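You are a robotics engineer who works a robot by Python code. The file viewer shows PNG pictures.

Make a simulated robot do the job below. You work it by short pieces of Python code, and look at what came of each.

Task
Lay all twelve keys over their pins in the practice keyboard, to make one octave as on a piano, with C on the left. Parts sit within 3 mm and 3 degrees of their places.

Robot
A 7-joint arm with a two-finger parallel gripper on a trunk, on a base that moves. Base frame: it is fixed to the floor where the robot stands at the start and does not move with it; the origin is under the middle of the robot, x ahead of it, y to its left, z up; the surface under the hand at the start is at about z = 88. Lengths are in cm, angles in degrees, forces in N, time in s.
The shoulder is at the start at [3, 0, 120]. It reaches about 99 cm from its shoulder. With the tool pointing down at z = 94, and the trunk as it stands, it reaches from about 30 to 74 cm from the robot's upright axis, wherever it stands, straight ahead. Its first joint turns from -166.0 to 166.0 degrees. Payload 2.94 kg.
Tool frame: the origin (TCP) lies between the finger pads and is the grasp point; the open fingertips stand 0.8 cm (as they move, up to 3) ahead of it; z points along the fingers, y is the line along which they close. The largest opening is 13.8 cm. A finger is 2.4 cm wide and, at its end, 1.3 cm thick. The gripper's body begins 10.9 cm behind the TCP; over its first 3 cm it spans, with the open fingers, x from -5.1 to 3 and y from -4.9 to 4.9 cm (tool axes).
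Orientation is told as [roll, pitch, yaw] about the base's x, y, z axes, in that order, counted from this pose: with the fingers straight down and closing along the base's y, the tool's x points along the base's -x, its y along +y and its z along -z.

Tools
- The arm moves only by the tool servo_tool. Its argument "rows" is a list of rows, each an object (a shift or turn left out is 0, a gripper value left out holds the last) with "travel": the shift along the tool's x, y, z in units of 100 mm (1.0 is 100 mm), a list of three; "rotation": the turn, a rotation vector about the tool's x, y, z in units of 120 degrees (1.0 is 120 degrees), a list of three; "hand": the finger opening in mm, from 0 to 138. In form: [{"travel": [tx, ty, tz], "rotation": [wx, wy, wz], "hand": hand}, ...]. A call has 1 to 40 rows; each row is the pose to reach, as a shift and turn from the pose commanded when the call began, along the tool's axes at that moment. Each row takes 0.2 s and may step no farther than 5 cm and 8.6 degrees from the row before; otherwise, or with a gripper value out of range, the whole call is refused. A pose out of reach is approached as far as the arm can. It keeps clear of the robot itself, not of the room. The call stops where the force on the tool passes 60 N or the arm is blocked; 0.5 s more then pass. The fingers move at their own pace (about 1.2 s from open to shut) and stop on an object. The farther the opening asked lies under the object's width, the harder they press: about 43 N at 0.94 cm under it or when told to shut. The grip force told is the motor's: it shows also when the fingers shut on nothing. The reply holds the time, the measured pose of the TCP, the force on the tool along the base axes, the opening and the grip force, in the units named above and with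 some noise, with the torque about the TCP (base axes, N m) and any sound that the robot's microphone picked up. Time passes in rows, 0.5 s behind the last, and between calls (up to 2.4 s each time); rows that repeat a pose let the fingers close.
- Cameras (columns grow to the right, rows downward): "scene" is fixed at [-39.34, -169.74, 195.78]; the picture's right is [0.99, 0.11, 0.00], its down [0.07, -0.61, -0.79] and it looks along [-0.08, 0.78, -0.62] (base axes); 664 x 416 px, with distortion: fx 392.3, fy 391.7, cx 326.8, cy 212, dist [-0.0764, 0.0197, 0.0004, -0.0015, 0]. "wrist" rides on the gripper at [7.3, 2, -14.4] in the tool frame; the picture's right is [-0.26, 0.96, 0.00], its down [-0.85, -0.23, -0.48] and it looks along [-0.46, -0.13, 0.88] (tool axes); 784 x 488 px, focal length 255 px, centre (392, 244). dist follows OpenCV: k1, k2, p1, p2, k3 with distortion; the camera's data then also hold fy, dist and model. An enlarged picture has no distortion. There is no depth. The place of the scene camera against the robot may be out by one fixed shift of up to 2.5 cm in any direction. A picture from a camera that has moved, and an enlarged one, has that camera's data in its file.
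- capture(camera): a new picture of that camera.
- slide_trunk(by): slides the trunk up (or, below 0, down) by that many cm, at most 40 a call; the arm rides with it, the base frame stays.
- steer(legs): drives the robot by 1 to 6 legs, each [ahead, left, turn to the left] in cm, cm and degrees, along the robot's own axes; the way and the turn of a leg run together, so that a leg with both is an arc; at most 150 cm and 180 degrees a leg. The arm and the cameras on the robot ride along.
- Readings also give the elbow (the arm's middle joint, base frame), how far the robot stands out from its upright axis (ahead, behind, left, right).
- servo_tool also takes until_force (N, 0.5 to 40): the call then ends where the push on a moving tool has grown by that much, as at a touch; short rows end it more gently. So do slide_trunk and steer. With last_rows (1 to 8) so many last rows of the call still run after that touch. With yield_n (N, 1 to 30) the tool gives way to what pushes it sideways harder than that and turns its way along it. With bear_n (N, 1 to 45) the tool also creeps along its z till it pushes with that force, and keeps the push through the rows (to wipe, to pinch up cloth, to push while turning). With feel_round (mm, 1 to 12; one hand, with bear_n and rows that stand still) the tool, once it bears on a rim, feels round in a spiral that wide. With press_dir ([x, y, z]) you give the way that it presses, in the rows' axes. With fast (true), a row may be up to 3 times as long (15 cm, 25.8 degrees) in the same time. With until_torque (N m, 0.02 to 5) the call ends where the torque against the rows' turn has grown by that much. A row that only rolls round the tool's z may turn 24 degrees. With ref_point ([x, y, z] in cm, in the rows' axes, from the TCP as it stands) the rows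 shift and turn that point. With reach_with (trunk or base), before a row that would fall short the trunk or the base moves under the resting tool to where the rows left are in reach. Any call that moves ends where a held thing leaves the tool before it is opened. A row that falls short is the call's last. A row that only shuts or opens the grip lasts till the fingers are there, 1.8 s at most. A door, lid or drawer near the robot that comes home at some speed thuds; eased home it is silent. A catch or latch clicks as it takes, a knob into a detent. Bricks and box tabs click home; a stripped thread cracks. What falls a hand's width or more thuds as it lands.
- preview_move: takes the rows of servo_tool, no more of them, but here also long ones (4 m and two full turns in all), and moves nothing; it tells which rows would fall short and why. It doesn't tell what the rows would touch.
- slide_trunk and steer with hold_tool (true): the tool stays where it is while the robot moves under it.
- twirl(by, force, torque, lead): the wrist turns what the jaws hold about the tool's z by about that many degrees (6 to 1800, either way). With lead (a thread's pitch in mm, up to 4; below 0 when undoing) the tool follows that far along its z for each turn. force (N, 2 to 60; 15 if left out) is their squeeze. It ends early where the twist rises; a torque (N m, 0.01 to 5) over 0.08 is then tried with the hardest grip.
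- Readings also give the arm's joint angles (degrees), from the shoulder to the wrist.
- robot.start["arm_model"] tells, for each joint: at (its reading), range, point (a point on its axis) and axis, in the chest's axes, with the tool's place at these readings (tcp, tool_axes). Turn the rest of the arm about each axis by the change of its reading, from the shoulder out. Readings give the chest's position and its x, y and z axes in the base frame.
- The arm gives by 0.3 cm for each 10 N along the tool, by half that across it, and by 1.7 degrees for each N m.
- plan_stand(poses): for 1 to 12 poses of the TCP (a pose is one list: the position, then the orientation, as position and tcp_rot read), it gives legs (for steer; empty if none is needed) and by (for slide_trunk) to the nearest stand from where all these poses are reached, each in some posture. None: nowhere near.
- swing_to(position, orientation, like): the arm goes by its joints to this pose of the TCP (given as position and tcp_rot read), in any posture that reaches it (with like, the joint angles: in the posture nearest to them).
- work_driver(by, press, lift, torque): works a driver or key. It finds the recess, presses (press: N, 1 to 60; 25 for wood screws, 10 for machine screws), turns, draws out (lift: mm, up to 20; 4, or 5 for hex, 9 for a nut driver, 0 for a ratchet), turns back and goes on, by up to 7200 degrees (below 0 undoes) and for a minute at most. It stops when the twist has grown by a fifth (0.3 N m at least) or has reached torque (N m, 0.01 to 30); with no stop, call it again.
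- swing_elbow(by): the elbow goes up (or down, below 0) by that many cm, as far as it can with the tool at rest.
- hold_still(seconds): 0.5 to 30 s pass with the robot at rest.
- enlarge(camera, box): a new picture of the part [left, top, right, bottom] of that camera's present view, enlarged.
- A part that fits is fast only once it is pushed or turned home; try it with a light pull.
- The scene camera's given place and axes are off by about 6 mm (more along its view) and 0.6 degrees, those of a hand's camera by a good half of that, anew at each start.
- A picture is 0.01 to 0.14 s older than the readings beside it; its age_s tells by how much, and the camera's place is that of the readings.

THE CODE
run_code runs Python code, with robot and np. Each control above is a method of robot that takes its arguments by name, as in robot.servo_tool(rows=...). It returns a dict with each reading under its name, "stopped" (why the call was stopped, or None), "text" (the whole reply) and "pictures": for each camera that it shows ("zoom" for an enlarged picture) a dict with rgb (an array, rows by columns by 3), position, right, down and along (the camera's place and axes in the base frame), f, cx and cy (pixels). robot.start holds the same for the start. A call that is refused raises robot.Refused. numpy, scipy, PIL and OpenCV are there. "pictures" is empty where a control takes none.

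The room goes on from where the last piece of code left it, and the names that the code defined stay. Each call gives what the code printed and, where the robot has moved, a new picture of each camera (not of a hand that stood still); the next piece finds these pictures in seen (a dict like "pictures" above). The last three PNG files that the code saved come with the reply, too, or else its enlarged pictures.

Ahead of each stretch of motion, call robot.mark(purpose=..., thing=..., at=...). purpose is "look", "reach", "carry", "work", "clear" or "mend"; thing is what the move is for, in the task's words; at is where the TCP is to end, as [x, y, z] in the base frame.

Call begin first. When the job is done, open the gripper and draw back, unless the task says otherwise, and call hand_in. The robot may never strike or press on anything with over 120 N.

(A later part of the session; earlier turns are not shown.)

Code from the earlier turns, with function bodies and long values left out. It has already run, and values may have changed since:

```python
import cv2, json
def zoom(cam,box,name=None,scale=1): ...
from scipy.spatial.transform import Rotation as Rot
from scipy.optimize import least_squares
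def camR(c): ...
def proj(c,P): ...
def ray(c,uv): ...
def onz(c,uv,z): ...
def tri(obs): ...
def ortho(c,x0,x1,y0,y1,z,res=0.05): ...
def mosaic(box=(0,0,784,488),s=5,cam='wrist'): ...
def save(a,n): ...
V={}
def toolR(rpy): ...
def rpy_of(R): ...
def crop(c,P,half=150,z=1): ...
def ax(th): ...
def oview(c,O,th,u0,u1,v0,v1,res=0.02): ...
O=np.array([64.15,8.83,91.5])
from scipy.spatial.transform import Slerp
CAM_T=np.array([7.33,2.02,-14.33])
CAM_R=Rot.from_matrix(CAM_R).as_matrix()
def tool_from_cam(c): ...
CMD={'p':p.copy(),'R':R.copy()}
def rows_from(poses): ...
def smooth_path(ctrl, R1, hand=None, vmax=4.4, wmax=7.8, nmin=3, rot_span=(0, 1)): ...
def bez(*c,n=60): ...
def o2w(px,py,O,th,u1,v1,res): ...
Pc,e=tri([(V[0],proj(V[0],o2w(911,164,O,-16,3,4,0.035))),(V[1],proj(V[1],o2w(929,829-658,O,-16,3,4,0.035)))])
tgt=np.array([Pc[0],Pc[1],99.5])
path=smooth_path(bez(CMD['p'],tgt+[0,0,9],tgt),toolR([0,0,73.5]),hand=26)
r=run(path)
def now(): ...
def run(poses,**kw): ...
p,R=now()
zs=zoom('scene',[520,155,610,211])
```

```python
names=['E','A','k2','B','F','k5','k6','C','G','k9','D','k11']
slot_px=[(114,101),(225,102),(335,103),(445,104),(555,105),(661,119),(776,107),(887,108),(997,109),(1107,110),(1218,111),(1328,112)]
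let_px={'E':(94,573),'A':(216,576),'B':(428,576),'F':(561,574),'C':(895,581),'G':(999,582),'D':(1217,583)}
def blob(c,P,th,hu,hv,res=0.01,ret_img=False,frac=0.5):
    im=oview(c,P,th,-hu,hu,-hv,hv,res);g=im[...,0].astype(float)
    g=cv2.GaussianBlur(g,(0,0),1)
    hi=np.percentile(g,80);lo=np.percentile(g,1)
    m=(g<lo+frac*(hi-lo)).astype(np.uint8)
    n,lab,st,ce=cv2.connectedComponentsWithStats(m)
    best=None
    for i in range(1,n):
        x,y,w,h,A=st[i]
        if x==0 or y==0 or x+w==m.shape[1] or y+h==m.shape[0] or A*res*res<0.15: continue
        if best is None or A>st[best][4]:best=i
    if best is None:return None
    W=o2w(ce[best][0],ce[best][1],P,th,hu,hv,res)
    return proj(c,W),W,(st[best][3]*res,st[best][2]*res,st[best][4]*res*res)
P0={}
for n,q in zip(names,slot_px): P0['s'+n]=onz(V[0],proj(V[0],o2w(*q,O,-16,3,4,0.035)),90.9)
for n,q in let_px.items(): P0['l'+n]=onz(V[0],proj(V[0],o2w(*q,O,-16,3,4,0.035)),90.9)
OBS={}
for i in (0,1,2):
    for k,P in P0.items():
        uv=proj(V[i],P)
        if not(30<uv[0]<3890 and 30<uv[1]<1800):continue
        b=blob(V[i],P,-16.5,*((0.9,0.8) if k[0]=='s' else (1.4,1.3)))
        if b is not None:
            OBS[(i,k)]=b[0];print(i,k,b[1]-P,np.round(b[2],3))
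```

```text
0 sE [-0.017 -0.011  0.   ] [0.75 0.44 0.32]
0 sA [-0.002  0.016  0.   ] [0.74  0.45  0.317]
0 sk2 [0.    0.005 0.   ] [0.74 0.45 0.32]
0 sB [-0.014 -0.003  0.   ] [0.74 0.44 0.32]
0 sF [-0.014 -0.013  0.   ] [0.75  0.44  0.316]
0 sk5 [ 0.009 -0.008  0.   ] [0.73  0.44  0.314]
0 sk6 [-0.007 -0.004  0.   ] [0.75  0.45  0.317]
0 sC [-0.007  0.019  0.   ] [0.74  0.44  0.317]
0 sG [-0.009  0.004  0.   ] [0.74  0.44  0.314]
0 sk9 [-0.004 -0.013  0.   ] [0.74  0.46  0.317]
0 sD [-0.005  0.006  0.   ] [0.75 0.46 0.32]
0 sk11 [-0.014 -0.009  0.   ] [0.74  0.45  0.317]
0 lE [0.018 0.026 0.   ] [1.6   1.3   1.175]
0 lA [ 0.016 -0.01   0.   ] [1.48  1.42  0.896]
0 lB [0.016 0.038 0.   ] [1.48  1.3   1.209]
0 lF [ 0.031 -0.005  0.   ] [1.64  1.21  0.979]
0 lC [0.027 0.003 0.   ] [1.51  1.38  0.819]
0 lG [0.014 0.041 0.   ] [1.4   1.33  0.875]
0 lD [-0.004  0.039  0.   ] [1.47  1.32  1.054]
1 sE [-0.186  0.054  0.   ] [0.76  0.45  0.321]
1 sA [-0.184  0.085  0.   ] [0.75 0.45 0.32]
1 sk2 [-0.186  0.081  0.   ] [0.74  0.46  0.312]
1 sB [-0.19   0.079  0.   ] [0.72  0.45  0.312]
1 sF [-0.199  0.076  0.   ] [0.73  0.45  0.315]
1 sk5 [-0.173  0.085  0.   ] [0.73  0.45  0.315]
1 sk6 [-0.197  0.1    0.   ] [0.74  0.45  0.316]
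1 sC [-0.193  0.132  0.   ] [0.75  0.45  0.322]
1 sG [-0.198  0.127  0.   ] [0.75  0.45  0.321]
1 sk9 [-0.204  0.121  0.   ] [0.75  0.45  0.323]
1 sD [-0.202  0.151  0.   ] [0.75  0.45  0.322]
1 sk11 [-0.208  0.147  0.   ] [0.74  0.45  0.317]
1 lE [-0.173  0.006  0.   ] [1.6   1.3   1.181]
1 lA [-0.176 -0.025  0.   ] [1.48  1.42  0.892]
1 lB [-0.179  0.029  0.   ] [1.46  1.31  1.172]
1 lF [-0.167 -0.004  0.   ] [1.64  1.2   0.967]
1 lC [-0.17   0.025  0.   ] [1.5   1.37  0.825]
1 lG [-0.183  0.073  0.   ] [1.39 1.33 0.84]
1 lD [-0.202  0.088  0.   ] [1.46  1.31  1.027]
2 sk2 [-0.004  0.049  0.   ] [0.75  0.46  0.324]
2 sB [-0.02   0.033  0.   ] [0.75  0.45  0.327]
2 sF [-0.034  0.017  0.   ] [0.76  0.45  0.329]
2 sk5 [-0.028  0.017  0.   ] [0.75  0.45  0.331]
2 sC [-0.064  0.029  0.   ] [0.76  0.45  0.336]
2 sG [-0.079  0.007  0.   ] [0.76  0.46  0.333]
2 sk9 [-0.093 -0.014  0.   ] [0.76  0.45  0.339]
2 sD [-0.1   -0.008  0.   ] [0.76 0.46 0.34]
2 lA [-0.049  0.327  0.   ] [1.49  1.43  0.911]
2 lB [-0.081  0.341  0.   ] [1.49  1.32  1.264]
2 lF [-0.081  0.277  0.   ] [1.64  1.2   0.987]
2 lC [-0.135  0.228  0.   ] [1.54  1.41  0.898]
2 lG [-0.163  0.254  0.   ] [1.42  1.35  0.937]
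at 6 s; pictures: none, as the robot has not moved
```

```python
def corr(c,he,dv=None):
    p,R=tool_from_cam(c)
    if dv is not None:
        R=Rot.from_rotvec(np.radians(dv[3:6])).as_matrix()@R;p=p+dv[:3]
    Rc=(R@Rot.from_rotvec(np.radians(he[3:6])).as_matrix()@CAM_R.T).T
    d=dict(c);d['position']=p+R@(CAM_T+he[:3]);d['right'],d['down'],d['along']=Rc;d['f']=c['f']*(1+he[6]/100)
    d['tp']=p;d['tR']=R
    return d
def BA(OBS,P0,groups,extra=None,sv=(0.02,0.02)):
    vs=sorted({i for i,k in OBS});ks=sorted({k for i,k in OBS})
    def unpack(x):
        he=x[:7];dv={i:x[7+6*j:13+6*j] for j,i in enumerate(vs)};o=7+6*len(vs)
        return he,dv,{k:x[o+3*j:o+3*j+3] for j,k in enumerate(ks)}
    byv={i:([k for (j,k) in OBS if j==i]) for i in vs};uvs={i:np.array([OBS[(i,k)] for k in byv[i]]) for i in vs}
    def f(x):
        he,dv,P=unpack(x);res=[]
        for i in vs:
            res.append(((proj(corr(V[i],he,dv[i]),np.array([P[k] for k in byv[i]]))-uvs[i])/0.5).ravel())
        res.append(he/np.array([.25,.25,.25,.3,.3,.3,.3]))
        for i in vs: res.append(dv[i]/(np.array([.3,.3,.03,.03,.03,.5]) if i==0 else np.array([sv[0]]*3+[sv[1]]*3)))
        for g in groups:
            z=np.array([P[k][2] for k in g if k in P]);res.append((z-z.mean())/0.01)
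        if extra: res.append(extra(he,dv,P))
        return np.concatenate(res)
    x0=np.r_[np.zeros(7+6*len(vs)),np.concatenate([P0[k] for k in ks])]
    s=least_squares(f,x0,loss='soft_l1',f_scale=2)
    he,dv,P=unpack(s.x);sd=np.sqrt(np.diag(np.linalg.inv(s.jac.T@s.jac)))
    print('rms px',np.sqrt(np.mean((s.fun[:2*len(OBS)]*.5)**2)));print('he',he,'sd',sd[:7])
    for i in vs:print(i,dv[i])
    return he,dv,P
groups=[[k for k in P0 if k[0]=='s'],[k for k in P0 if k[0]=='l']]
HE,DV,PT=BA(OBS,P0,groups)
for k in P0:print(k,PT[k])
a=V[2]['rgb'][950:1300,1700:2250];save(cv2.resize(a,None,fx=2.5,fy=2.5,interpolation=cv2.INTER_CUBIC),'o.png')
```

```text
rms px 0.10218585239858115
he [-0.151 -0.068 -0.     0.013 -0.039 -0.086 -0.15 ] sd [0.127 0.143 0.25  0.057 0.054 0.228 0.191]
0 [-0.124  0.081 -0.027  0.025 -0.002 -0.065]
1 [ 0.001 -0.001  0.013 -0.014 -0.002 -0.023]
2 [-0.     0.001 -0.002 -0.002  0.004  0.023]
sE [63.865  9.034 91.076]
sA [62.76   5.295 91.077]
sk2 [61.663  1.554 91.078]
sB [60.55  -2.186 91.077]
sF [59.44  -5.927 91.077]
sk5 [57.952 -9.389 91.076]
sk6 [ 57.22  -13.41   91.076]
sC [ 56.107 -17.151  91.076]
sG [ 54.997 -20.893  91.076]
sk9 [ 53.888 -24.633  91.077]
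sD [ 52.776 -28.377  91.077]
sk11 [ 51.671 -32.126  91.076]
lE [48.023 14.313 91.266]
lA [46.739 10.176 91.265]
lB [44.683  3.045 91.265]
lF [43.477 -1.518 91.265]
lC [ 40.001 -12.742  91.266]
lG [ 38.948 -16.205  91.269]
lD [ 36.786 -23.579  91.266]
at 6 s; pictures: o.png
```

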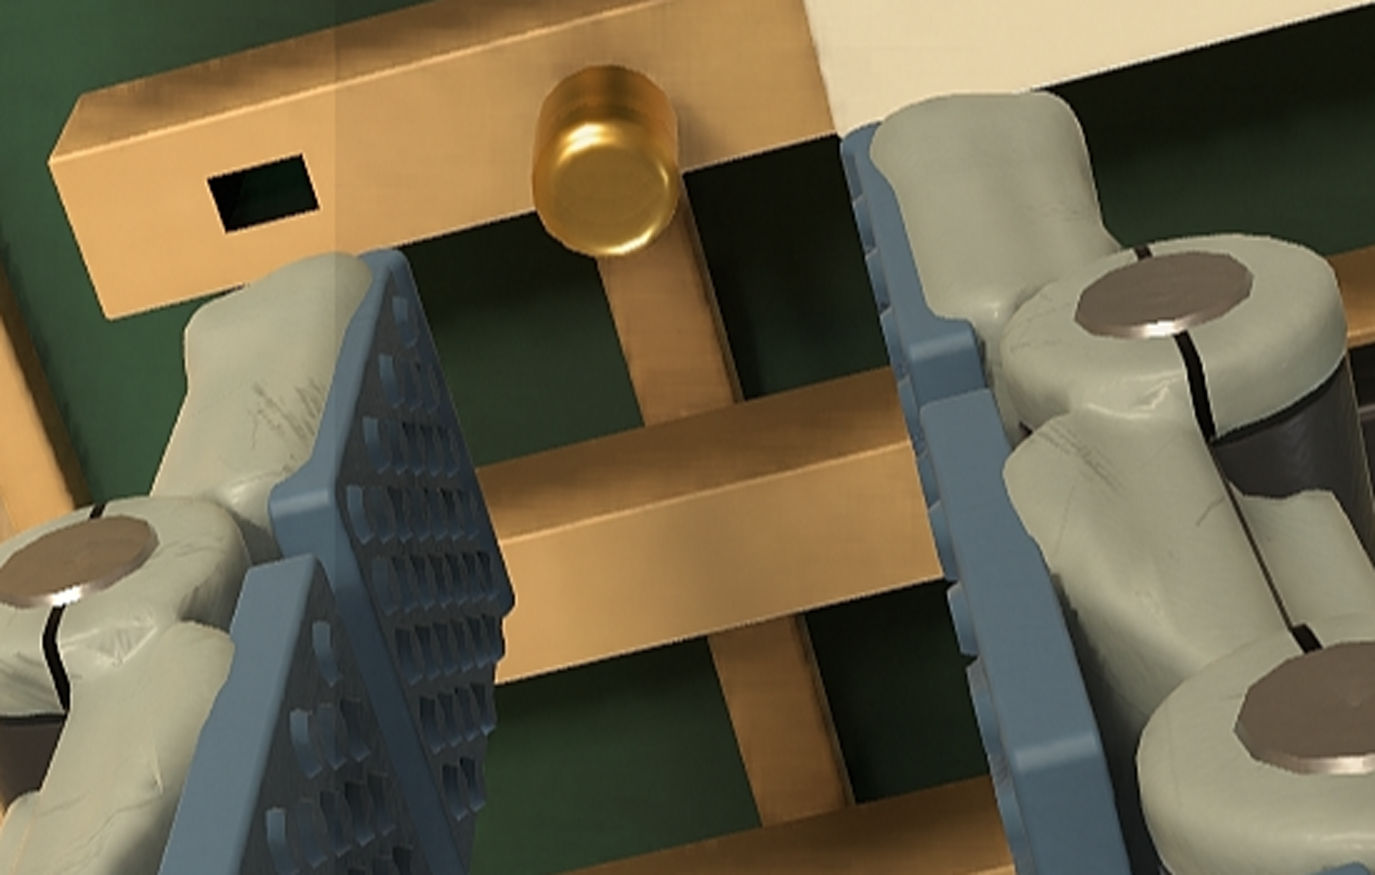

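```python
def toolcam(c,he):
    d=dict(c);Rc=(Rot.from_rotvec(np.radians(he[3:6])).as_matrix()@CAM_R.T).T
    d['position']=CAM_T+he[:3];d['right'],d['down'],d['along']=Rc;d['f']=c['f']*(1+he[6]/100);return d
tc=toolcam(V[2],HE)
cv=lambda x,y:(1700+(x+.5)/2.5-.5,950+(y+.5)/2.5-.5)
for z in (0.8,1.5,2,2.5,3):
    print(z,[onz(tc,cv(*q),z)[:2] for q in [(404,246),(519,610),(837,132)]])
c2=corr(V[2],HE,DV[2]);c1=corr(V[1],HE,DV[1]);c0=corr(V[0],HE,DV[0])
Pc,e=tri([(c0,proj(V[0],o2w(911,164,O,-16,3,4,0.035))),(c1,proj(V[1],o2w(929,829-658,O,-16,3,4,0.035))),(c2,cv(606,192))]);print(Pc,e)
TH=np.degrees(np.arctan2(*(PT['sE']-PT['sk11'])[[1,0]]))-90;print(TH)
a_,b_=ax(TH);print((Pc-PT['sC'])@np.array([a_,b_,[0,0,1]]).T)
# scene camera: shift so that it agrees at C slot
S2=dict(zs);d=ray(S2,(362,336));q=PT['sC']-S2['position'];S2['position']=S2['position']+(q-d*(q@d));print(S2['position'])
print('post top',tri([(S2,(327,302)),(c2,cv(606,192))]))
for u,w in [((384,274),(404,246)),((300,259),(837,132))]: print(tri([(S2,u),(c2,cv(*w))]))
zz=zoom('scene',[552,178,584,198]);save(zz['rgb'],'s.png')
# side view of C from view 1 (vertical plane through post)
def sview(c,O,th,u0,u1,z0,z1,res=0.01):
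    a,b=ax(th);us=np.arange(u0,u1,res);zs_=np.arange(z1,z0,-res)
    Z,U=np.meshgrid(zs_,us,indexing='ij')
    uv=proj(c,np.asarray(O)+U[...,None]*a+Z[...,None]*np.array([0,0,1.])).astype(np.float32)
    return cv2.remap(c['rgb'],uv[...,0],uv[...,1],cv2.INTER_LINEAR)
save(np.vstack([sview(c1,PT['sD']+b_*0.66,TH,-19,2,-3,3,0.015),sview(c1,PT['sk11']+b_*0.6,TH,-19,2,-3,3,0.015)]),'o.png')
```

```text
0.8 [array([ 1.95 , -0.736]), array([-0.186, -0.754]), array([1.962, 1.512])]
1.5 [array([ 1.708, -0.86 ]), array([-0.527, -0.879]), array([1.721, 1.492])]
2 [array([ 1.535, -0.949]), array([-0.77 , -0.969]), array([1.548, 1.477])]
2.5 [array([ 1.362, -1.038]), array([-1.013, -1.058]), array([1.376, 1.463])]
3 [array([ 1.189, -1.127]), array([-1.257, -1.147]), array([1.204, 1.448])]
[ 53.511 -16.377  93.04 ] [0.027, 0.02, 0.013]
-16.502328574681812
[-2.709  0.004  1.965]
[ -40.208 -169.479  195.36 ]
post top (array([ 53.466, -16.383,  93.081]), [0.031, 0.031])
(array([ 54.395, -18.073,  96.768]), [0.533, 0.533])
(array([ 51.057, -16.633,  96.253]), [0.566, 0.566])
at 6 s; pictures: s.png, o.png
```

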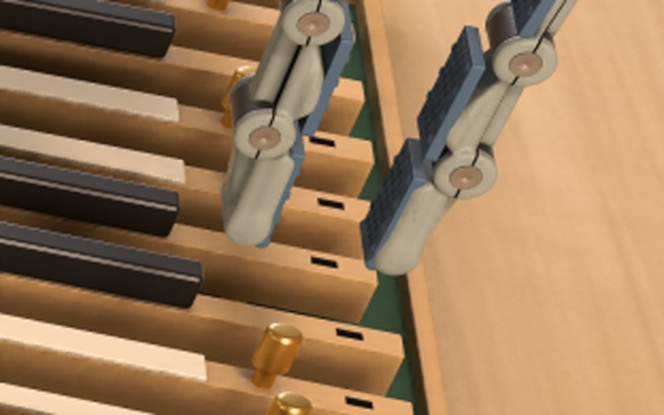

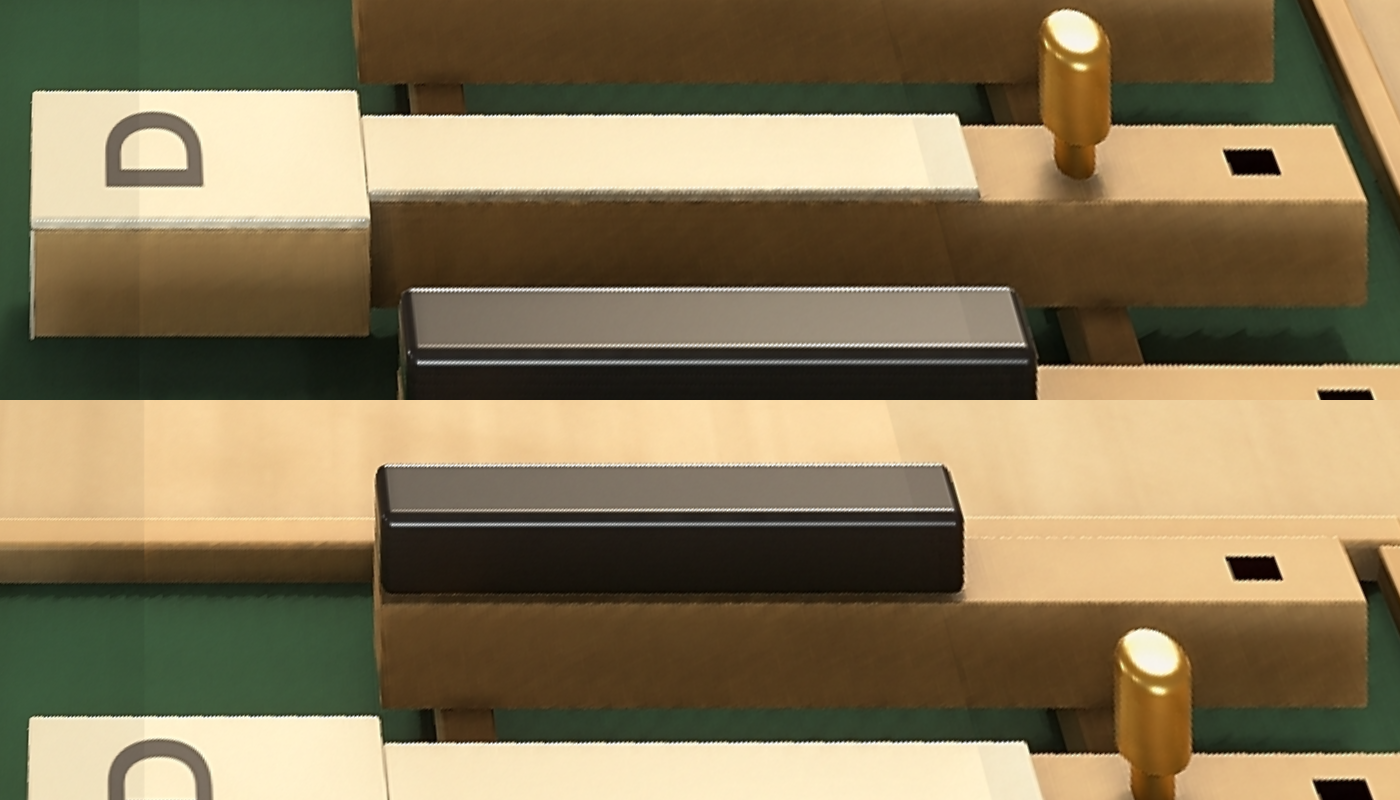

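```python
FT=[cv(404,246),cv(519,610),cv(837,132)]
def fing(he,dv,P):
    tc=toolcam(V[2],he);q=[onz(tc,u,2.98) for u in FT]
    return np.array([(q[0][1]+q[2][1])/2/0.02,(q[0][0]+q[1][0])/2/0.04,(q[2][1]-q[0][1]-2.6)/0.05,(q[0][0]-q[1][0]-2.4)/0.05])
HE,DV,PT=BA(OBS,P0,groups,fing)
c2=corr(V[2],HE,DV[2]);c1=corr(V[1],HE,DV[1]);c0=corr(V[0],HE,DV[0])
TH=np.degrees(np.arctan2(*(PT['sE']-PT['sk11'])[[1,0]]))-90;print(TH,PT['sC'])
OK_=np.array([71.3,36.7,91.5])
a=oview(c0,OK_,-7,-13,-9,-18,3,0.015);b=oview(c1,OK_,-7,-13,-9,-18,3,0.015)
c=oview(c0,OK_,-7,-3,2,-18,3,0.015);d=oview(c1,OK_,-7,-3,2,-18,3,0.015)
print(a.shape,c.shape)
save(np.vstack([a,b,c,d]),'o.png')
```

```text
rms px 0.09398830020921392
he [-0.092 -0.252 -0.039 -0.005 -0.044 -0.32  -0.121] sd [0.072 0.035 0.147 0.051 0.054 0.091 0.19 ]
0 [-0.039  0.079 -0.037  0.027 -0.002 -0.064]
1 [ 0.002  0.001  0.012 -0.014 -0.002 -0.023]
2 [-0.002 -0.001  0.003 -0.001  0.004  0.025]
-16.27593247987602 [ 56.228 -17.236  91.148]
(267, 1400, 3) (334, 1400, 3)
at 6 s; pictures: o.png
```

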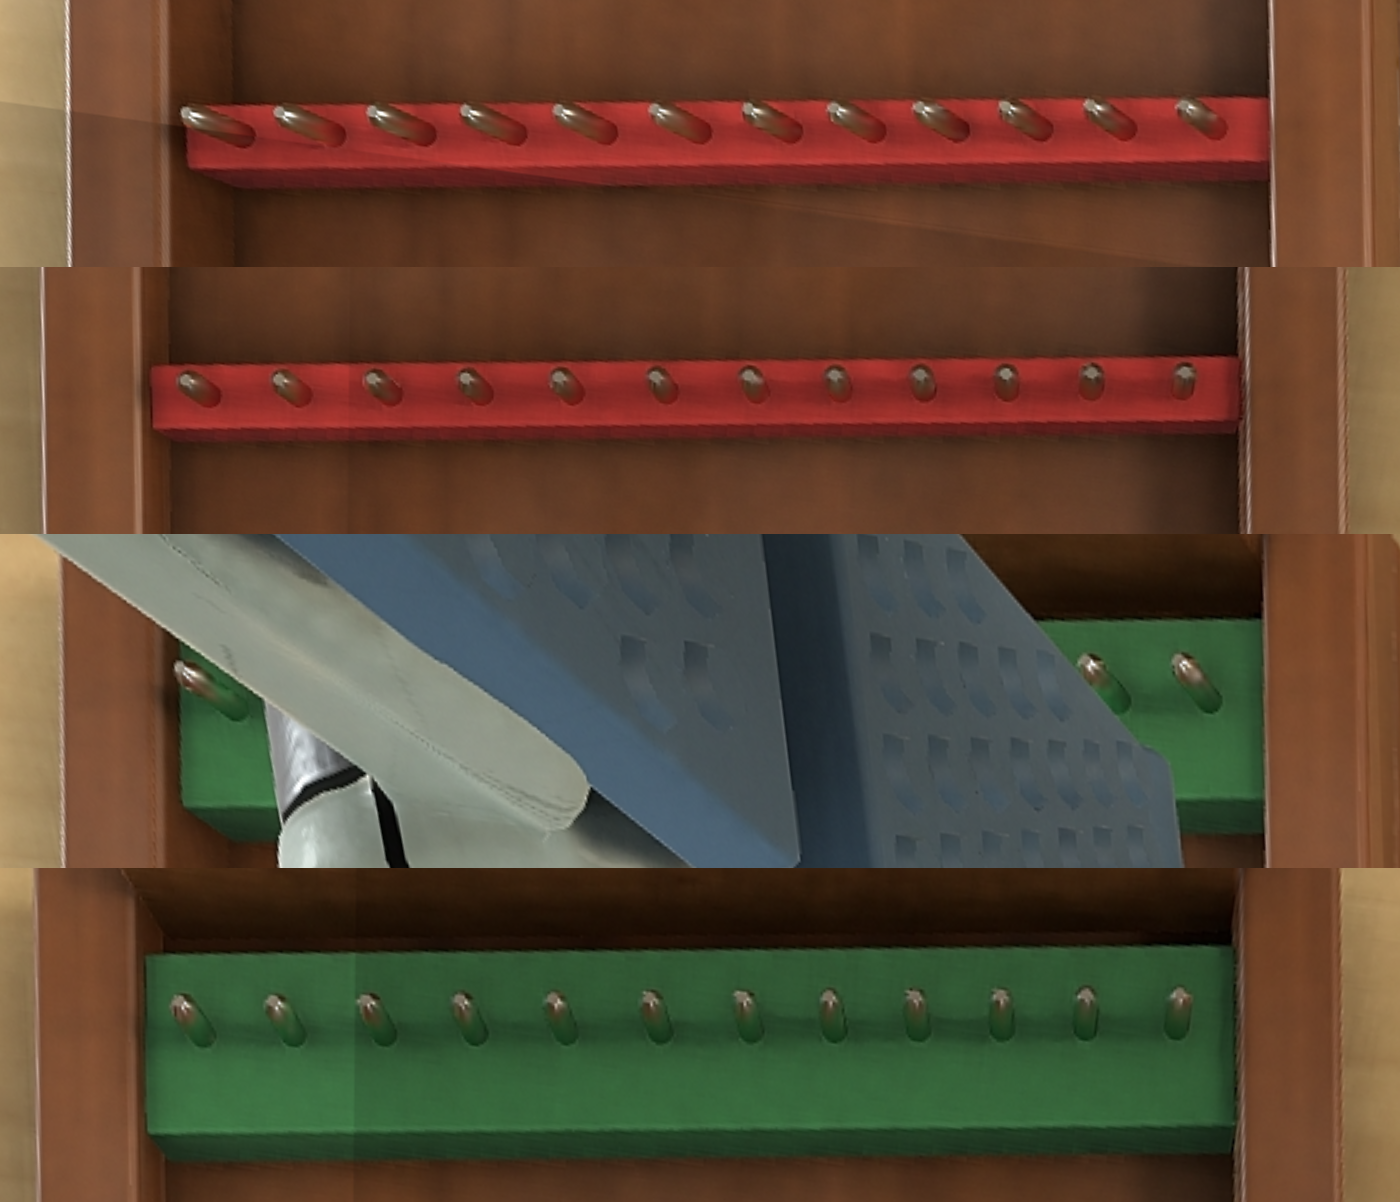

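```python
def pa(x,y):return (c0,proj(c0,o2w(x,y,OK_,-7,-9,3,0.015)))
def pb(x,y):return (c1,proj(c1,o2w(x,y-267,OK_,-7,-9,3,0.015)))
def pc(x,y):return (c0,proj(c0,o2w(x,y-534,OK_,-7,2,3,0.015)))
def pd(x,y):return (c1,proj(c1,o2w(x,y-868,OK_,-7,2,3,0.015)))
print('bal tip C',tri([pa(186,114),pb(185,380)]))
print('bal tip B',tri([pa(1183,106),pb(1184,372)]))
print('bal base C',tri([pa(242,135),pb(208,395)]))
print('bal base B',tri([pa(1215,128),pb(1183,388)]))
print('rear tip C',tri([pc(180,667),pd(180,1001)]))
print('rear tip B',tri([pc(1179,660),pd(1180,993)]))
print('rear base C',tri([pc(237,708),pd(203,1036)]))
print('rear base B',tri([pc(1210,701),pd(1178,1028)]))
print('red corner',tri([pa(189,168),pb(153,429)]))
print('green corner',tri([pc(184,807),pd(148,1134)]))
print('cheek top',tri([pa(67,130),pb(43,390)]))
xb=[185,281,371,465,558,655,748,834,919,1005,1091,1184];xr=[180,275,366,461,553,650,743,829,914,1000,1086,1180]
print(np.diff(xb)*.015,np.diff(xr)*.015)
```

```text
bal tip C (array([60.716, 38.239, 91.461]), [0.006, 0.006])
bal tip B (array([58.991, 23.343, 91.528]), [0.009, 0.009])
bal base C (array([60.73 , 38.233, 90.289]), [0.004, 0.004])
bal base B (array([58.99 , 23.316, 90.359]), [0.0, 0.0])
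rear tip C (array([71.342, 36.997, 91.5  ]), [0.0, 0.0])
rear tip B (array([69.611, 22.1  , 91.53 ]), [0.008, 0.008])
rear base C (array([71.35 , 37.007, 90.288]), [0.011, 0.011])
rear base B (array([69.6  , 22.091, 90.359]), [0.0, 0.0])
red corner (array([60.338, 39.154, 90.223]), [0.015, 0.015])
green corner (array([69.982, 38.052, 90.214]), [0.007, 0.007])
cheek top (array([61.016, 40.639, 90.641]), [0.013, 0.013])
[1.44  1.35  1.41  1.395 1.455 1.395 1.29  1.275 1.29  1.29  1.395] [1.425 1.365 1.425 1.38  1.455 1.395 1.29  1.275 1.29  1.29  1.41 ]
at 6 s; pictures: none, as the robot has not moved
```

```python
a_,b_=ax(TH)
def want(p,R):
    # command that should bring the measured pose to (p,R), given the present error
    pm,Rm=now()
    return np.asarray(p)+CMD['p']-pm, (CMD['R']@Rm.T)@R
GZ=3.55
def grasp_pose(n):
    return PT['s'+n]-2.7*a_+[0,0,GZ],toolR([0,0,TH+90])
p,R=want(*grasp_pose('C'));print(grasp_pose('C')[0],p)
path=smooth_path(bez(CMD['p'],p+[0,0,2.5],p),R,vmax=2.2,nmin=4)
r=run(path+[(p,R,0)])
V[3]=mosaic((250,0,660,380))
save(cv2.resize(V[3]['rgb'][500:1500,1500:3300],None,fx=.8,fy=.8,interpolation=cv2.INTER_AREA),'o.png')
zz=zoom('scene',[520,170,590,214]);save(zz['rgb'],'s.png')
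```

```text
[ 53.636 -16.479  94.698] [ 53.816 -16.48   94.547]
t 7.4 cmd [ 53.816 -16.48   94.547] [-0.071 -0.131 73.721] | cam->  [ 53.984 -16.435  94.611] [ 0.093  0.12  73.537] | read [53.89, -16.36, 94.69] [0.2, 0.1, 73.6] F [-0.5, 0.2, -0.5] T [0.01, -0.02, -0.03] w 1.06 g 42.9 [("joints allow a turn about the tool's z of", [320.0, -100.0])]
at 7 s; pictures: scene, wrist, o.png, s.png
```

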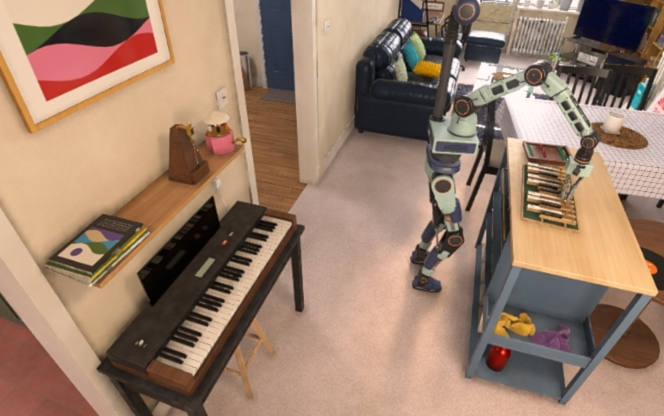

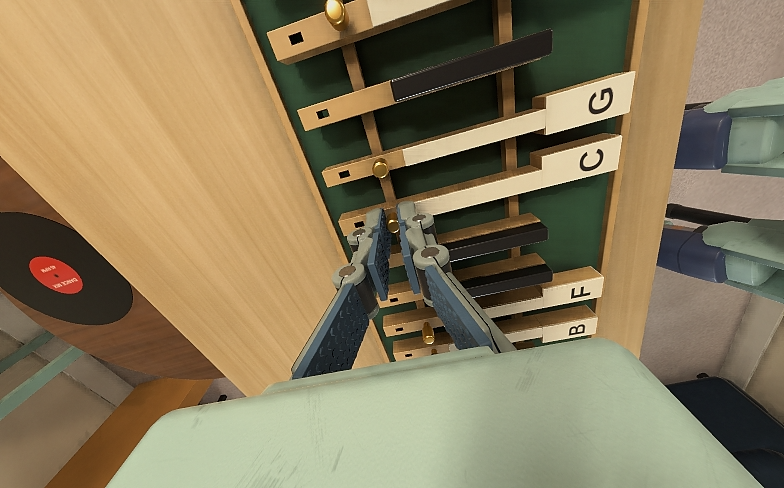

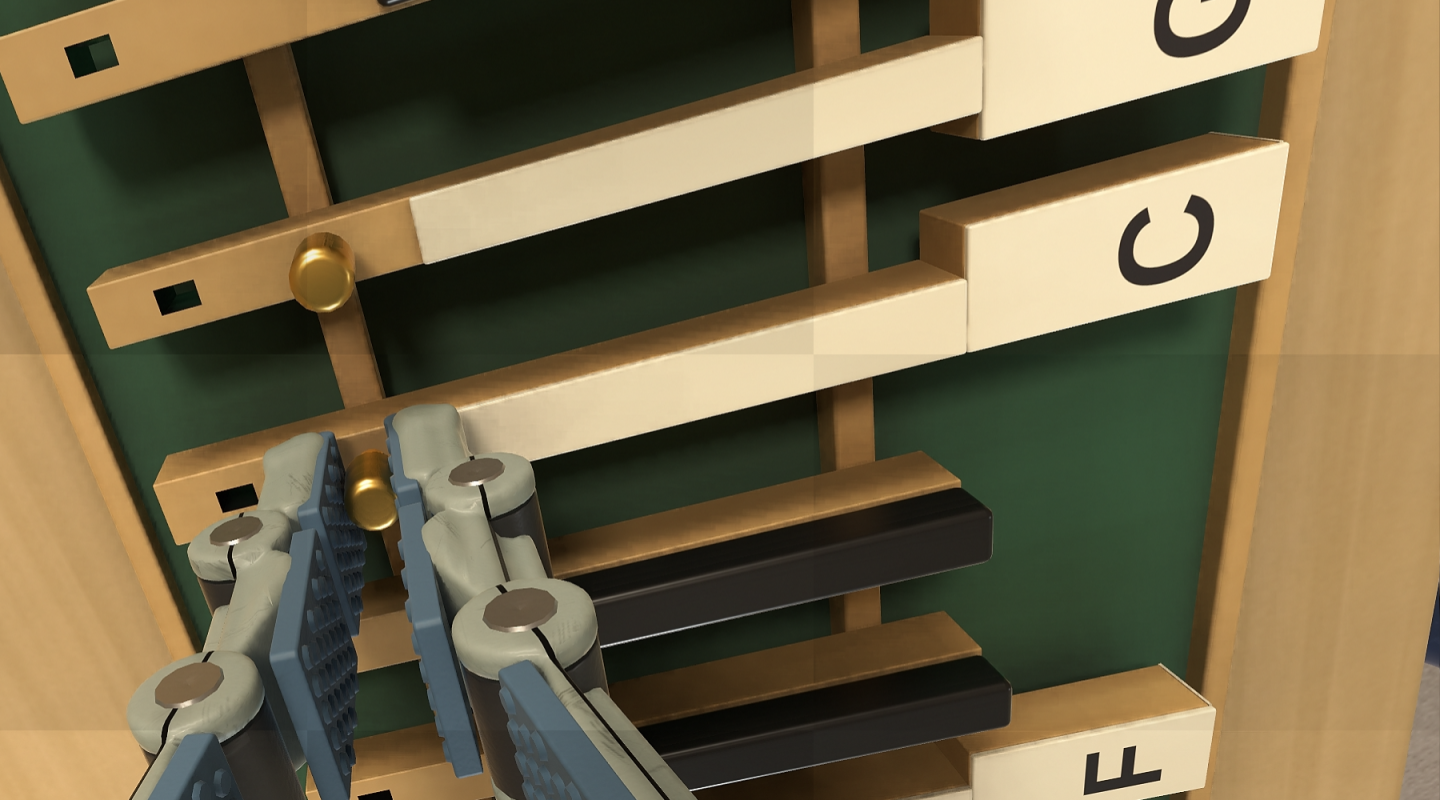

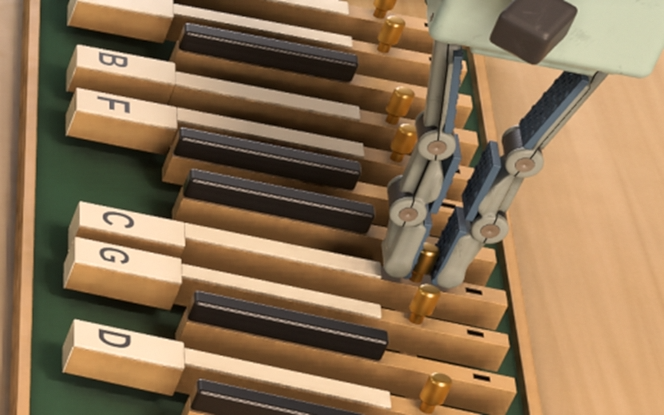

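```python
c3=corr(V[3],HE)
for k in ['sD','sk9','sG','sB','sF','lG','lF','lB','sC','lC']:
    b=blob(c3,PT[k],TH,*((0.9,0.6) if k[0]=='s' else (1.4,1.1)))
    if b is not None:
        print(k,(b[1]-PT[k])@np.array([a_,b_]).T,np.round(b[2],3))
        if k[1:]!='C' and k!='sF':OBS[(3,k)]=b[0]
HE,DV,PT=BA(OBS,P0,groups,fing)
```

```text
sD [0.095 0.044] [0.74  0.45  0.326]
sk9 [0.096 0.007] [0.74  0.45  0.328]
sG [ 0.095 -0.022] [0.74  0.45  0.329]
sB [ 0.075 -0.139] [0.74  0.45  0.322]
sF [ 0.079 -0.121] [0.75  0.45  0.324]
lG [ 0.208 -0.039] [1.39 1.32 0.89]
lF [ 0.175 -0.124] [1.61  1.18  0.968]
lB [ 0.163 -0.144] [1.46  1.3   1.215]
sC [ 0.294 -0.041] [0.74  0.45  0.326]
lC [ 0.406 -0.061] [1.5   1.38  0.862]
rms px 0.14031518305140084
he [-0.013 -0.23  -0.184  0.024 -0.043 -0.382  0.124] sd [0.07  0.035 0.148 0.051 0.049 0.094 0.179]
0 [-0.023  0.06  -0.027  0.022  0.    -0.05 ]
1 [ 0.003  0.005  0.008 -0.012 -0.005 -0.014]
2 [ 0.045 -0.022 -0.039  0.003 -0.001  0.057]
3 [-0.055  0.015  0.051 -0.007  0.005 -0.02 ]
at 7 s; pictures: none, as the robot has not moved
```

```python
HE,DV,PT=BA(OBS,P0,groups,fing,sv=(0.06,0.05))
C={i:corr(V[i],HE,DV[i]) for i in DV}
TH=np.degrees(np.arctan2(*(PT['sE']-PT['sk11'])[[1,0]]))-90;a_,b_=ax(TH);print(TH,PT['sC'],PT['lC'])
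from scipy.ndimage import map_coordinates, gaussian_filter1d
def samp(c,P):
    uv=proj(c,P).astype(np.float32)
    return cv2.remap(c['rgb'],uv[...,0],uv[...,1],cv2.INTER_LINEAR).astype(float)
def edge(c,A,B,n,w=0.3,pol=0,res=0.005,ch=None):
    # offset along n of the strongest edge parallel to AB; pol=-1: gets darker along n
    t=np.linspace(0,1,25)[:,None,None];s=np.arange(-w,w+1e-9,res)
    im=samp(c,A+(B-A)*t+s[None,:,None]*n).mean(0)
    d=gaussian_filter1d(im,3,axis=0,order=1,mode='nearest')
    g=np.linalg.norm(d,axis=1) if pol==0 else pol*(d.sum(1) if ch is None else d@np.array(ch,float))
    i=int(np.argmax(g[1:-1]))+1;den=g[i-1]-2*g[i]+g[i+1]
    return s[i]+(res*0.5*(g[i-1]-g[i+1])/den if den<0 else 0),g[i]
Z=np.array([0,0,1.])
KM={}
for n in 'CDEFGAB':
    out=[]
    for i in (0,2):
        if i==2 and n not in 'CG':continue
        o=PT['s'+n]+0.2*Z;L=lambda u,v:o+u*a_+v*b_
        bl=(0,0,1)
        lv=(PT['l'+n]-o)@b_
        sl=0.6+edge(C[i],L(-12,.6),L(-7,.6),b_,.3,-1,ch=bl)[0];sr=-0.6-edge(C[i],L(-12,-.6),L(-7,-.6),-b_,.3,-1,ch=bl)[0]
        hl=lv+1.1+edge(C[i],L(-15,lv+1.1),L(-14,lv+1.1),b_,.4,-1,ch=bl)[0];hr=lv-1.1-edge(C[i],L(-15,lv-1.1),L(-14,lv-1.1),-b_,.4,-1,ch=bl)[0]
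        ui=-4.25+edge(C[i],L(-4.25,-.3),L(-4.25,.3),a_,.3,-1,ch=bl)[0]
        uf=-18.4-edge(C[i],L(-18.4,lv-.6),L(-18.4,lv+.6),-a_,.4,-1,ch=bl)[0]
        o=PT['s'+n]
        ut=1.45+edge(C[i],L(1.45,-.3),L(1.45,.3),a_,.2,-1)[0]
        print(n,i,np.round([sl,sr,hl,hr,hl-hr,ui,uf,ut],3))
        out.append([sl,sr,hl,hr])
    KM[n]=np.mean(out,0)
```

```text
rms px 0.07708540445831759
he [-0.066 -0.25  -0.09  -0.023 -0.039 -0.318  0.091] sd [0.077 0.04  0.156 0.071 0.06  0.137 0.208]
0 [-0.024  0.075 -0.015  0.012 -0.    -0.051]
1 [ 0.019  0.02   0.026 -0.042 -0.011 -0.019]
2 [ 0.044 -0.033 -0.033  0.022  0.021  0.067]
3 [-0.068  0.01   0.074 -0.032 -0.006 -0.029]
-16.26904655964833 [ 56.273 -17.261  91.096] [ 40.15  -12.928  91.294]
C 0 [  0.68   -0.651   0.739  -1.549   2.288  -4.34  -18.566   1.487]
C 2 [  0.649  -0.715   0.648  -1.608   2.256  -4.305 -18.495   1.493]
D 0 [  0.662  -0.635   1.248  -1.083   2.332  -4.331 -18.57    1.495]
E 0 [  0.667  -0.692   1.567  -0.692   2.258  -4.329 -18.566   1.475]
F 0 [  0.692  -0.668   0.701  -1.564   2.265  -4.331 -18.568   1.496]
G 0 [  0.566  -0.529   1.073  -1.202   2.275  -4.333 -18.564   1.491]
G 2 [  0.555  -0.572   1.003  -1.25    2.253  -4.309 -18.5     1.489]
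A 0 [  0.565  -0.567   1.238  -1.016   2.255  -4.326 -18.569   1.478]
B 0 [  0.681  -0.673   1.595  -0.672   2.266  -4.334 -18.569   1.49 ]
at 7 s; pictures: none, as the robot has not moved
```

```python
def arch(p0,p1,ztop,r0=3.0,r1=2.0):
    p0=np.array(p0,float);p1=np.array(p1,float)
    A=np.r_[p0[:2],ztop];B=np.r_[p1[:2],ztop];L=np.linalg.norm(B-A);d=(B-A)/L
    r0=min(r0,ztop-p0[2]);r1=min(r1,ztop-p1[2]);h=min(6,L/2)
    return np.vstack([p0,bez(A-r0*Z,A,A+d*h,n=20),bez(B-d*h,B,B-r1*Z,n=20),p1])
KB={'o':np.array([71.35,37.0,90.28]),'th':-6.65}
PV=-np.array([0,1.41,2.79,4.19,5.59,7.04,8.44,9.73,11.01,12.3,13.59,14.99])
IDX={'C':0,'D':2,'E':4,'F':5,'G':7,'A':9,'B':11}
ka,kb=ax(KB['th'])
tgt=KB['o']-2.7*ka+(1.6+3.5+2.6)*Z
path=smooth_path(arch(CMD['p'],tgt,101.5),toolR([-0.07,-0.13,KB['th']+90]),rot_span=(0.08,0.92))
print(len(path),robot.preview_move(rows=rows_from(path))['text'])
robot.mark(purpose='carry',thing='C key',at=(tgt-2.6*Z).tolist())
r=run(path)
V[4]=mosaic((250,0,660,330))
save(cv2.resize(V[4]['rgb'][0:1500,1250:3300],None,fx=.7,fy=.7,interpolation=cv2.INTER_AREA),'o.png')
zz=zoom('scene',[515,125,585,169]);save(zz['rgb'],'s.png')
```

```text
18 every row is in reach
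t 11.5 cmd [68.668 37.313 97.98 ] [-0.07 -0.13 83.35] | cam->  [68.678 37.419 98.064] [-0.163 -0.217 83.224] | read [68.62, 37.4, 98.03] [-0.1, -0.2, 83.1] F [0.2, 0.1, -0.9] T [0.03, -0.06, 0.0] w 1.06 g 43.2 [("joints allow a turn about the tool's z of", [270.0, -130.0])]
at 11 s; pictures: scene, wrist, o.png, s.png
```

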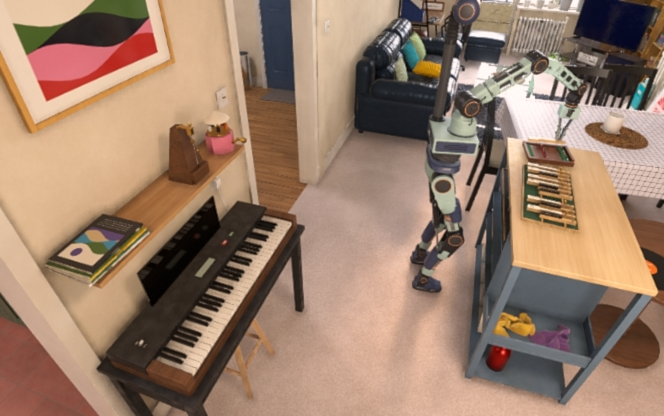

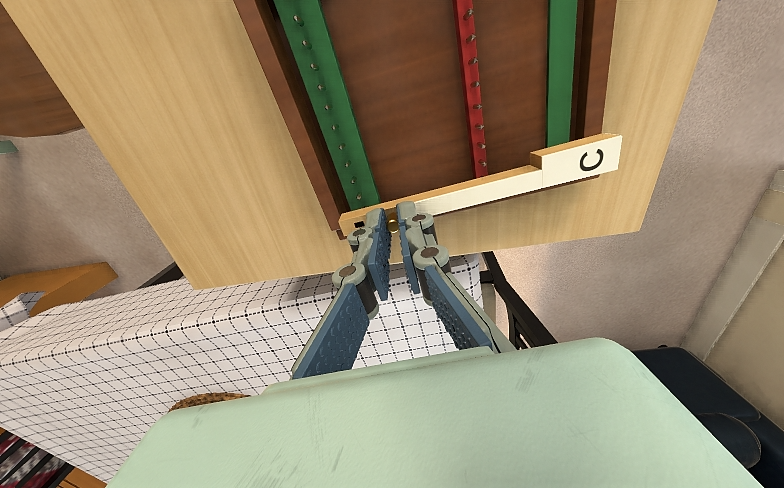

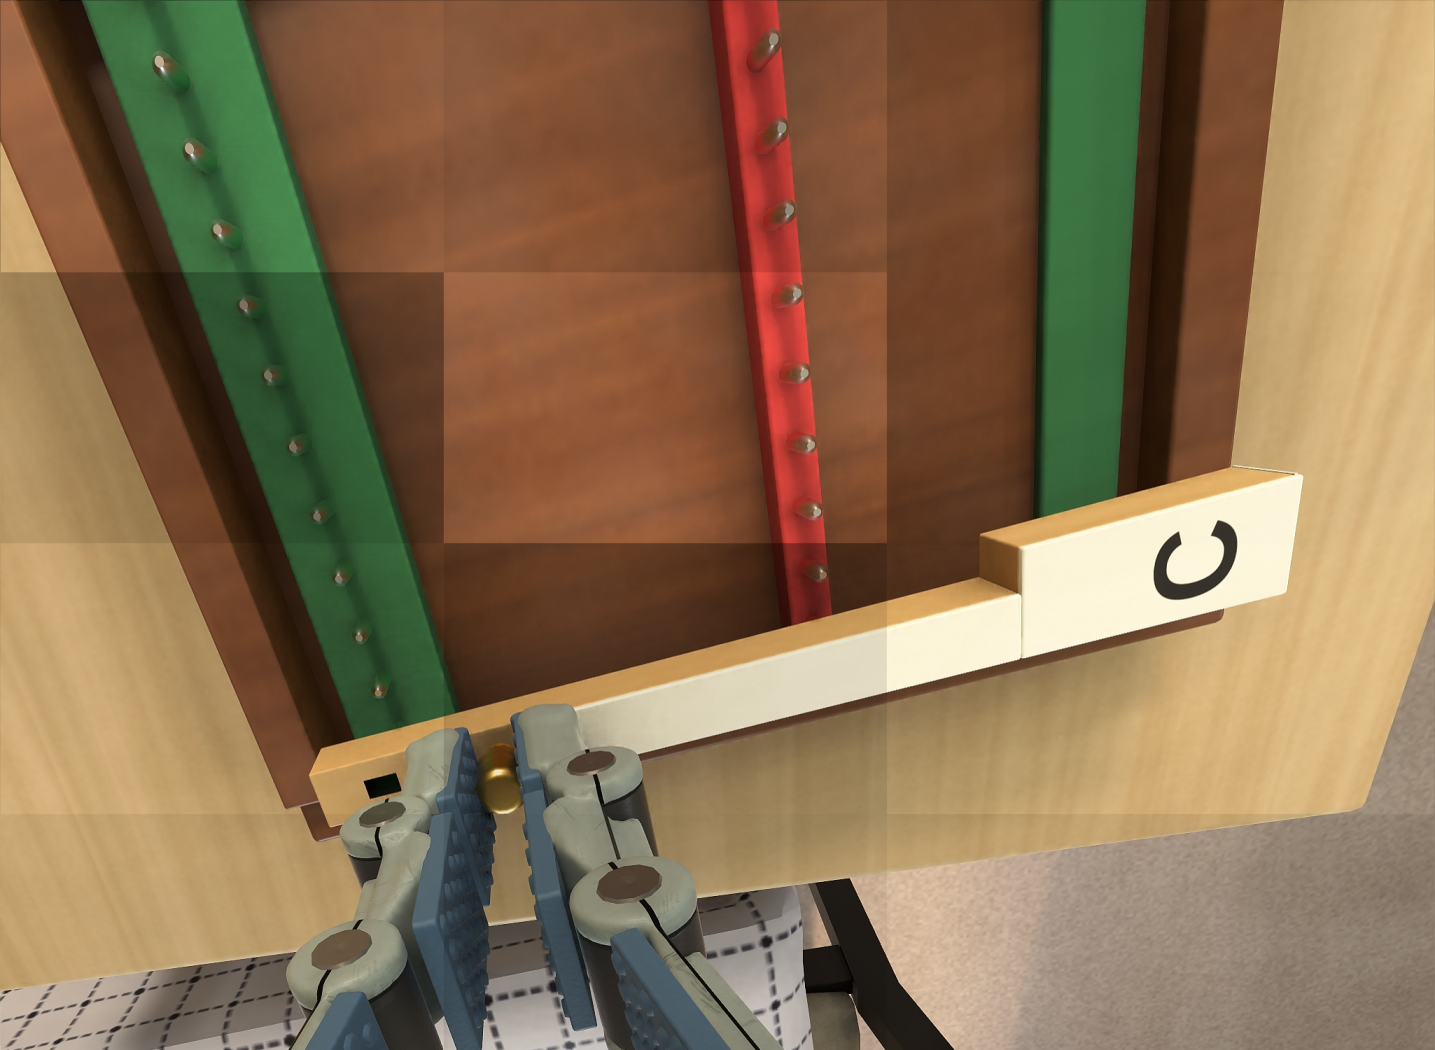

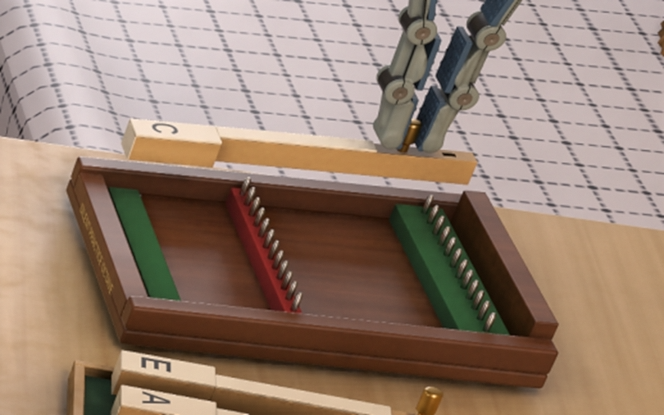

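```python
c4=corr(V[4],HE);c0,c1=C[0],C[1]
def pin(j,row,h=1.2,K=None):
    K=K or KB;ka,kb=ax(K['th']);return K['o']+PV[j]*kb-row*10.7*ka+h*Z
def pinsheet(c,hw=0.4,res=0.007):
    rows=[]
    for row in (0,1):
        t=[]
        for j in range(12):
            im=oview(c,pin(j,row),KB['th'],-hw,hw,-hw,hw,res).copy();m=int(round(hw/res))
            im[m,:10]=255;im[m,-10:]=255;im[:10,m]=255;im[-10:,m]=255;im[m,m]=(0,0,255);im[:,-1]=0;im[-1]=0
            t.append(im)
        rows.append(np.hstack(t))
    return np.vstack(rows)
sh=np.vstack([pinsheet(c4),pinsheet(c1),pinsheet(c0)]);print(sh.shape)
save(sh,'o.png')
```

```text
(690, 1380, 3)
at 11 s; pictures: o.png
```

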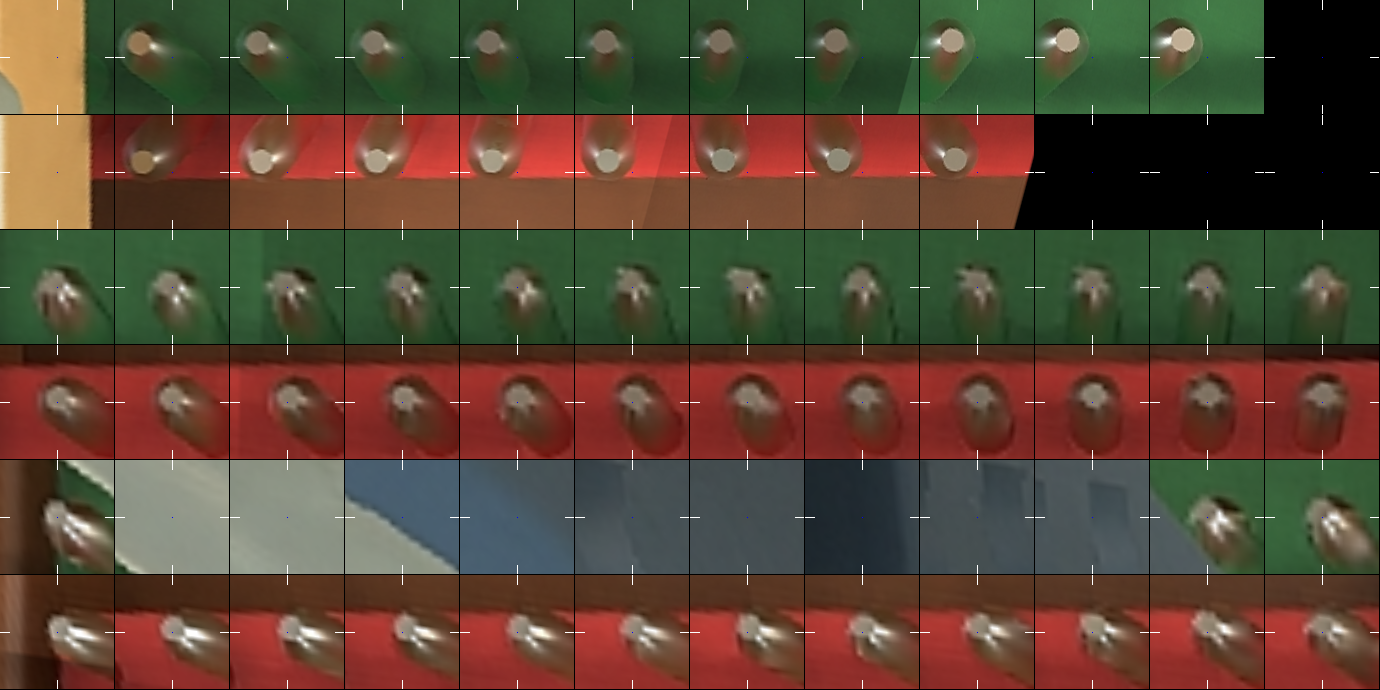

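```python
def tipdet(c,P,th,hw=0.42,res=0.007,rad=0.08):
    im=oview(c,P,th,-hw,hw,-hw,hw,res).astype(np.float32)
    g=cv2.GaussianBlur(np.log(im[...,1]*.6+im[...,2]*.2+im[...,0]*.2+10),(0,0),1.0)
    gx=cv2.Sobel(g,cv2.CV_32F,1,0);gy=cv2.Sobel(g,cv2.CV_32F,0,1);m=np.hypot(gx,gy)+0.25;gx/=m;gy/=m
    R=rad/res;k=int(R+4);y,x=np.mgrid[-k:k+1,-k:k+1];rr=np.hypot(x,y)+1e-6;w=np.exp(-(rr-R)**2/2/1.0**2);w/=w.sum()
    s=cv2.filter2D(gx,-1,(-w*x/rr).astype(np.float32))+cv2.filter2D(gy,-1,(-w*y/rr).astype(np.float32))
    s[:k]=s[-k:]=0;s[:,:k]=s[:,-k:]=0
    i,j=np.unravel_index(np.argmax(s),s.shape)
    if s[i,j]<=0:return None,None,0
    sub=lambda a,b,c:0.5*(a-c)/(a-2*b+c)
    W=o2w(j+sub(*s[i,j-1:j+2]),i+sub(*s[i-1:i+2,j]),P,th,hw,hw,res)
    return proj(c,W),W,float(s[i,j])
ka,kb=ax(KB['th'])
for i,c in ((4,c4),(1,c1),(0,c0)):
    for row in (0,1):
        o=[]
        for j in range(12):
            uv,W,s=tipdet(c,pin(j,row)+(0.2*kb if i==4 else 0),KB['th'],hw=0.42 if i==4 else 0.2)
            o.append(round(s,2))
            ok=s>(0.5 if i==4 else 0.25) and not(i==0 and row==0 and 0<j<10)
            if ok and i==4: OBS[(i,f'p{row}_{j}')]=uv
            if ok and i!=4: OBS[(i,f'p{row}_{j}')]=uv
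            P0[f'p{row}_{j}']=pin(j,row)
        print(i,row,o)
```

```text
4 0 [0.24, 0.61, 0.62, 0.6, 0.63, 0.62, 0.62, 0.62, 0.63, 0.65, 0.66, 0]
4 1 [0.2, 0.6, 0.59, 0.56, 0.55, 0.56, 0.57, 0.62, 0.63, 0, 0, 0]
1 0 [0.56, 0.51, 0.52, 0.49, 0.56, 0.5, 0.5, 0.45, 0.49, 0.46, 0.47, 0.36]
1 1 [0.62, 0.58, 0.66, 0.71, 0.62, 0.61, 0.62, 0.67, 0.65, 0.74, 0.68, 0.64]
0 0 [0.57, 0.02, 0.01, 0.11, 0.06, 0.06, 0.04, 0.05, 0.13, 0.11, 0.61, 0.59]
0 1 [0.56, 0.5, 0.49, 0.54, 0.48, 0.46, 0.53, 0.5, 0.49, 0.56, 0.51, 0.45]
at 11 s; pictures: none, as the robot has not moved
```

```python
cnt={}
for i,k in OBS:cnt[k]=cnt.get(k,0)+1
OBS={ik:v for ik,v in OBS.items() if cnt[ik[1]]>1}
groups=[[k for k in P0 if k[0]==t] for t in 'slp']
HE,DV,PT=BA(OBS,P0,groups,fing,sv=(0.07,0.06))
C={i:corr(V[i],HE,DV[i]) for i in DV}
TH=np.degrees(np.arctan2(*(PT['sE']-PT['sk11'])[[1,0]]))-90;a_,b_=ax(TH);print(TH,PT['sC'],np.linalg.norm(PT['sE']-PT['sk11'])/11)
d=(PT['p0_0']-PT['p0_11'])+(PT['p1_0']-PT['p1_11']);th=np.degrees(np.arctan2(d[1],d[0]))-90;print(th)
ka,kb=ax(th)
Q=np.array([[(PT[f'p{r}_{j}']-PT['p0_0'])@np.array([ka,kb,Z]).T for j in range(12)] for r in (0,1)])
print(Q[0].T);print(Q[1].T);print(np.diff(Q[:,:,1].mean(0)));print(PT['p0_0'])
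```

```text
rms px 0.4276784476206507
he [-0.027 -0.236 -0.142 -0.015 -0.092 -0.272 -0.184] sd [0.068 0.035 0.141 0.062 0.056 0.092 0.163]
0 [-0.008  0.089 -0.009  0.003 -0.014 -0.005]
1 [ 0.031  0.056  0.102  0.011 -0.045  0.034]
2 [ 0.05  -0.021 -0.022 -0.025  0.019  0.093]
3 [-0.062  0.017  0.089 -0.091 -0.011 -0.008]
4 [-0.02  -0.058 -0.107  0.003  0.006 -0.13 ]
-16.27852538234967 [ 56.263 -17.292  91.192] 3.9077396031850102
-6.509650085972908
[[  0.      0.011   0.007   0.01   -0.003  -0.008  -0.012  -0.011  -0.017  -0.026  -0.028   0.012]
 [  0.     -1.424  -2.821  -4.219  -5.625  -7.076  -8.477  -9.759 -11.05  -12.34  -13.627 -15.043]
 [  0.     -0.005  -0.005  -0.002  -0.006  -0.006  -0.006  -0.001  -0.002  -0.007  -0.01   -0.007]]
[[-10.703 -10.699 -10.701 -10.704 -10.706 -10.709 -10.71  -10.714 -10.718 -10.705 -10.734 -10.714]
 [  0.036  -1.373  -2.775  -4.178  -5.582  -7.029  -8.432  -9.72  -11.008 -12.301 -13.64  -15.012]
 [ -0.006  -0.005  -0.003  -0.007  -0.005   0.001   0.003   0.003   0.003  -0.002  -0.008  -0.005]]
[-1.416 -1.399 -1.4   -1.405 -1.449 -1.402 -1.285 -1.29  -1.292 -1.313 -1.393]
[71.405 37.108 91.512]
at 11 s; pictures: none, as the robot has not moved
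```

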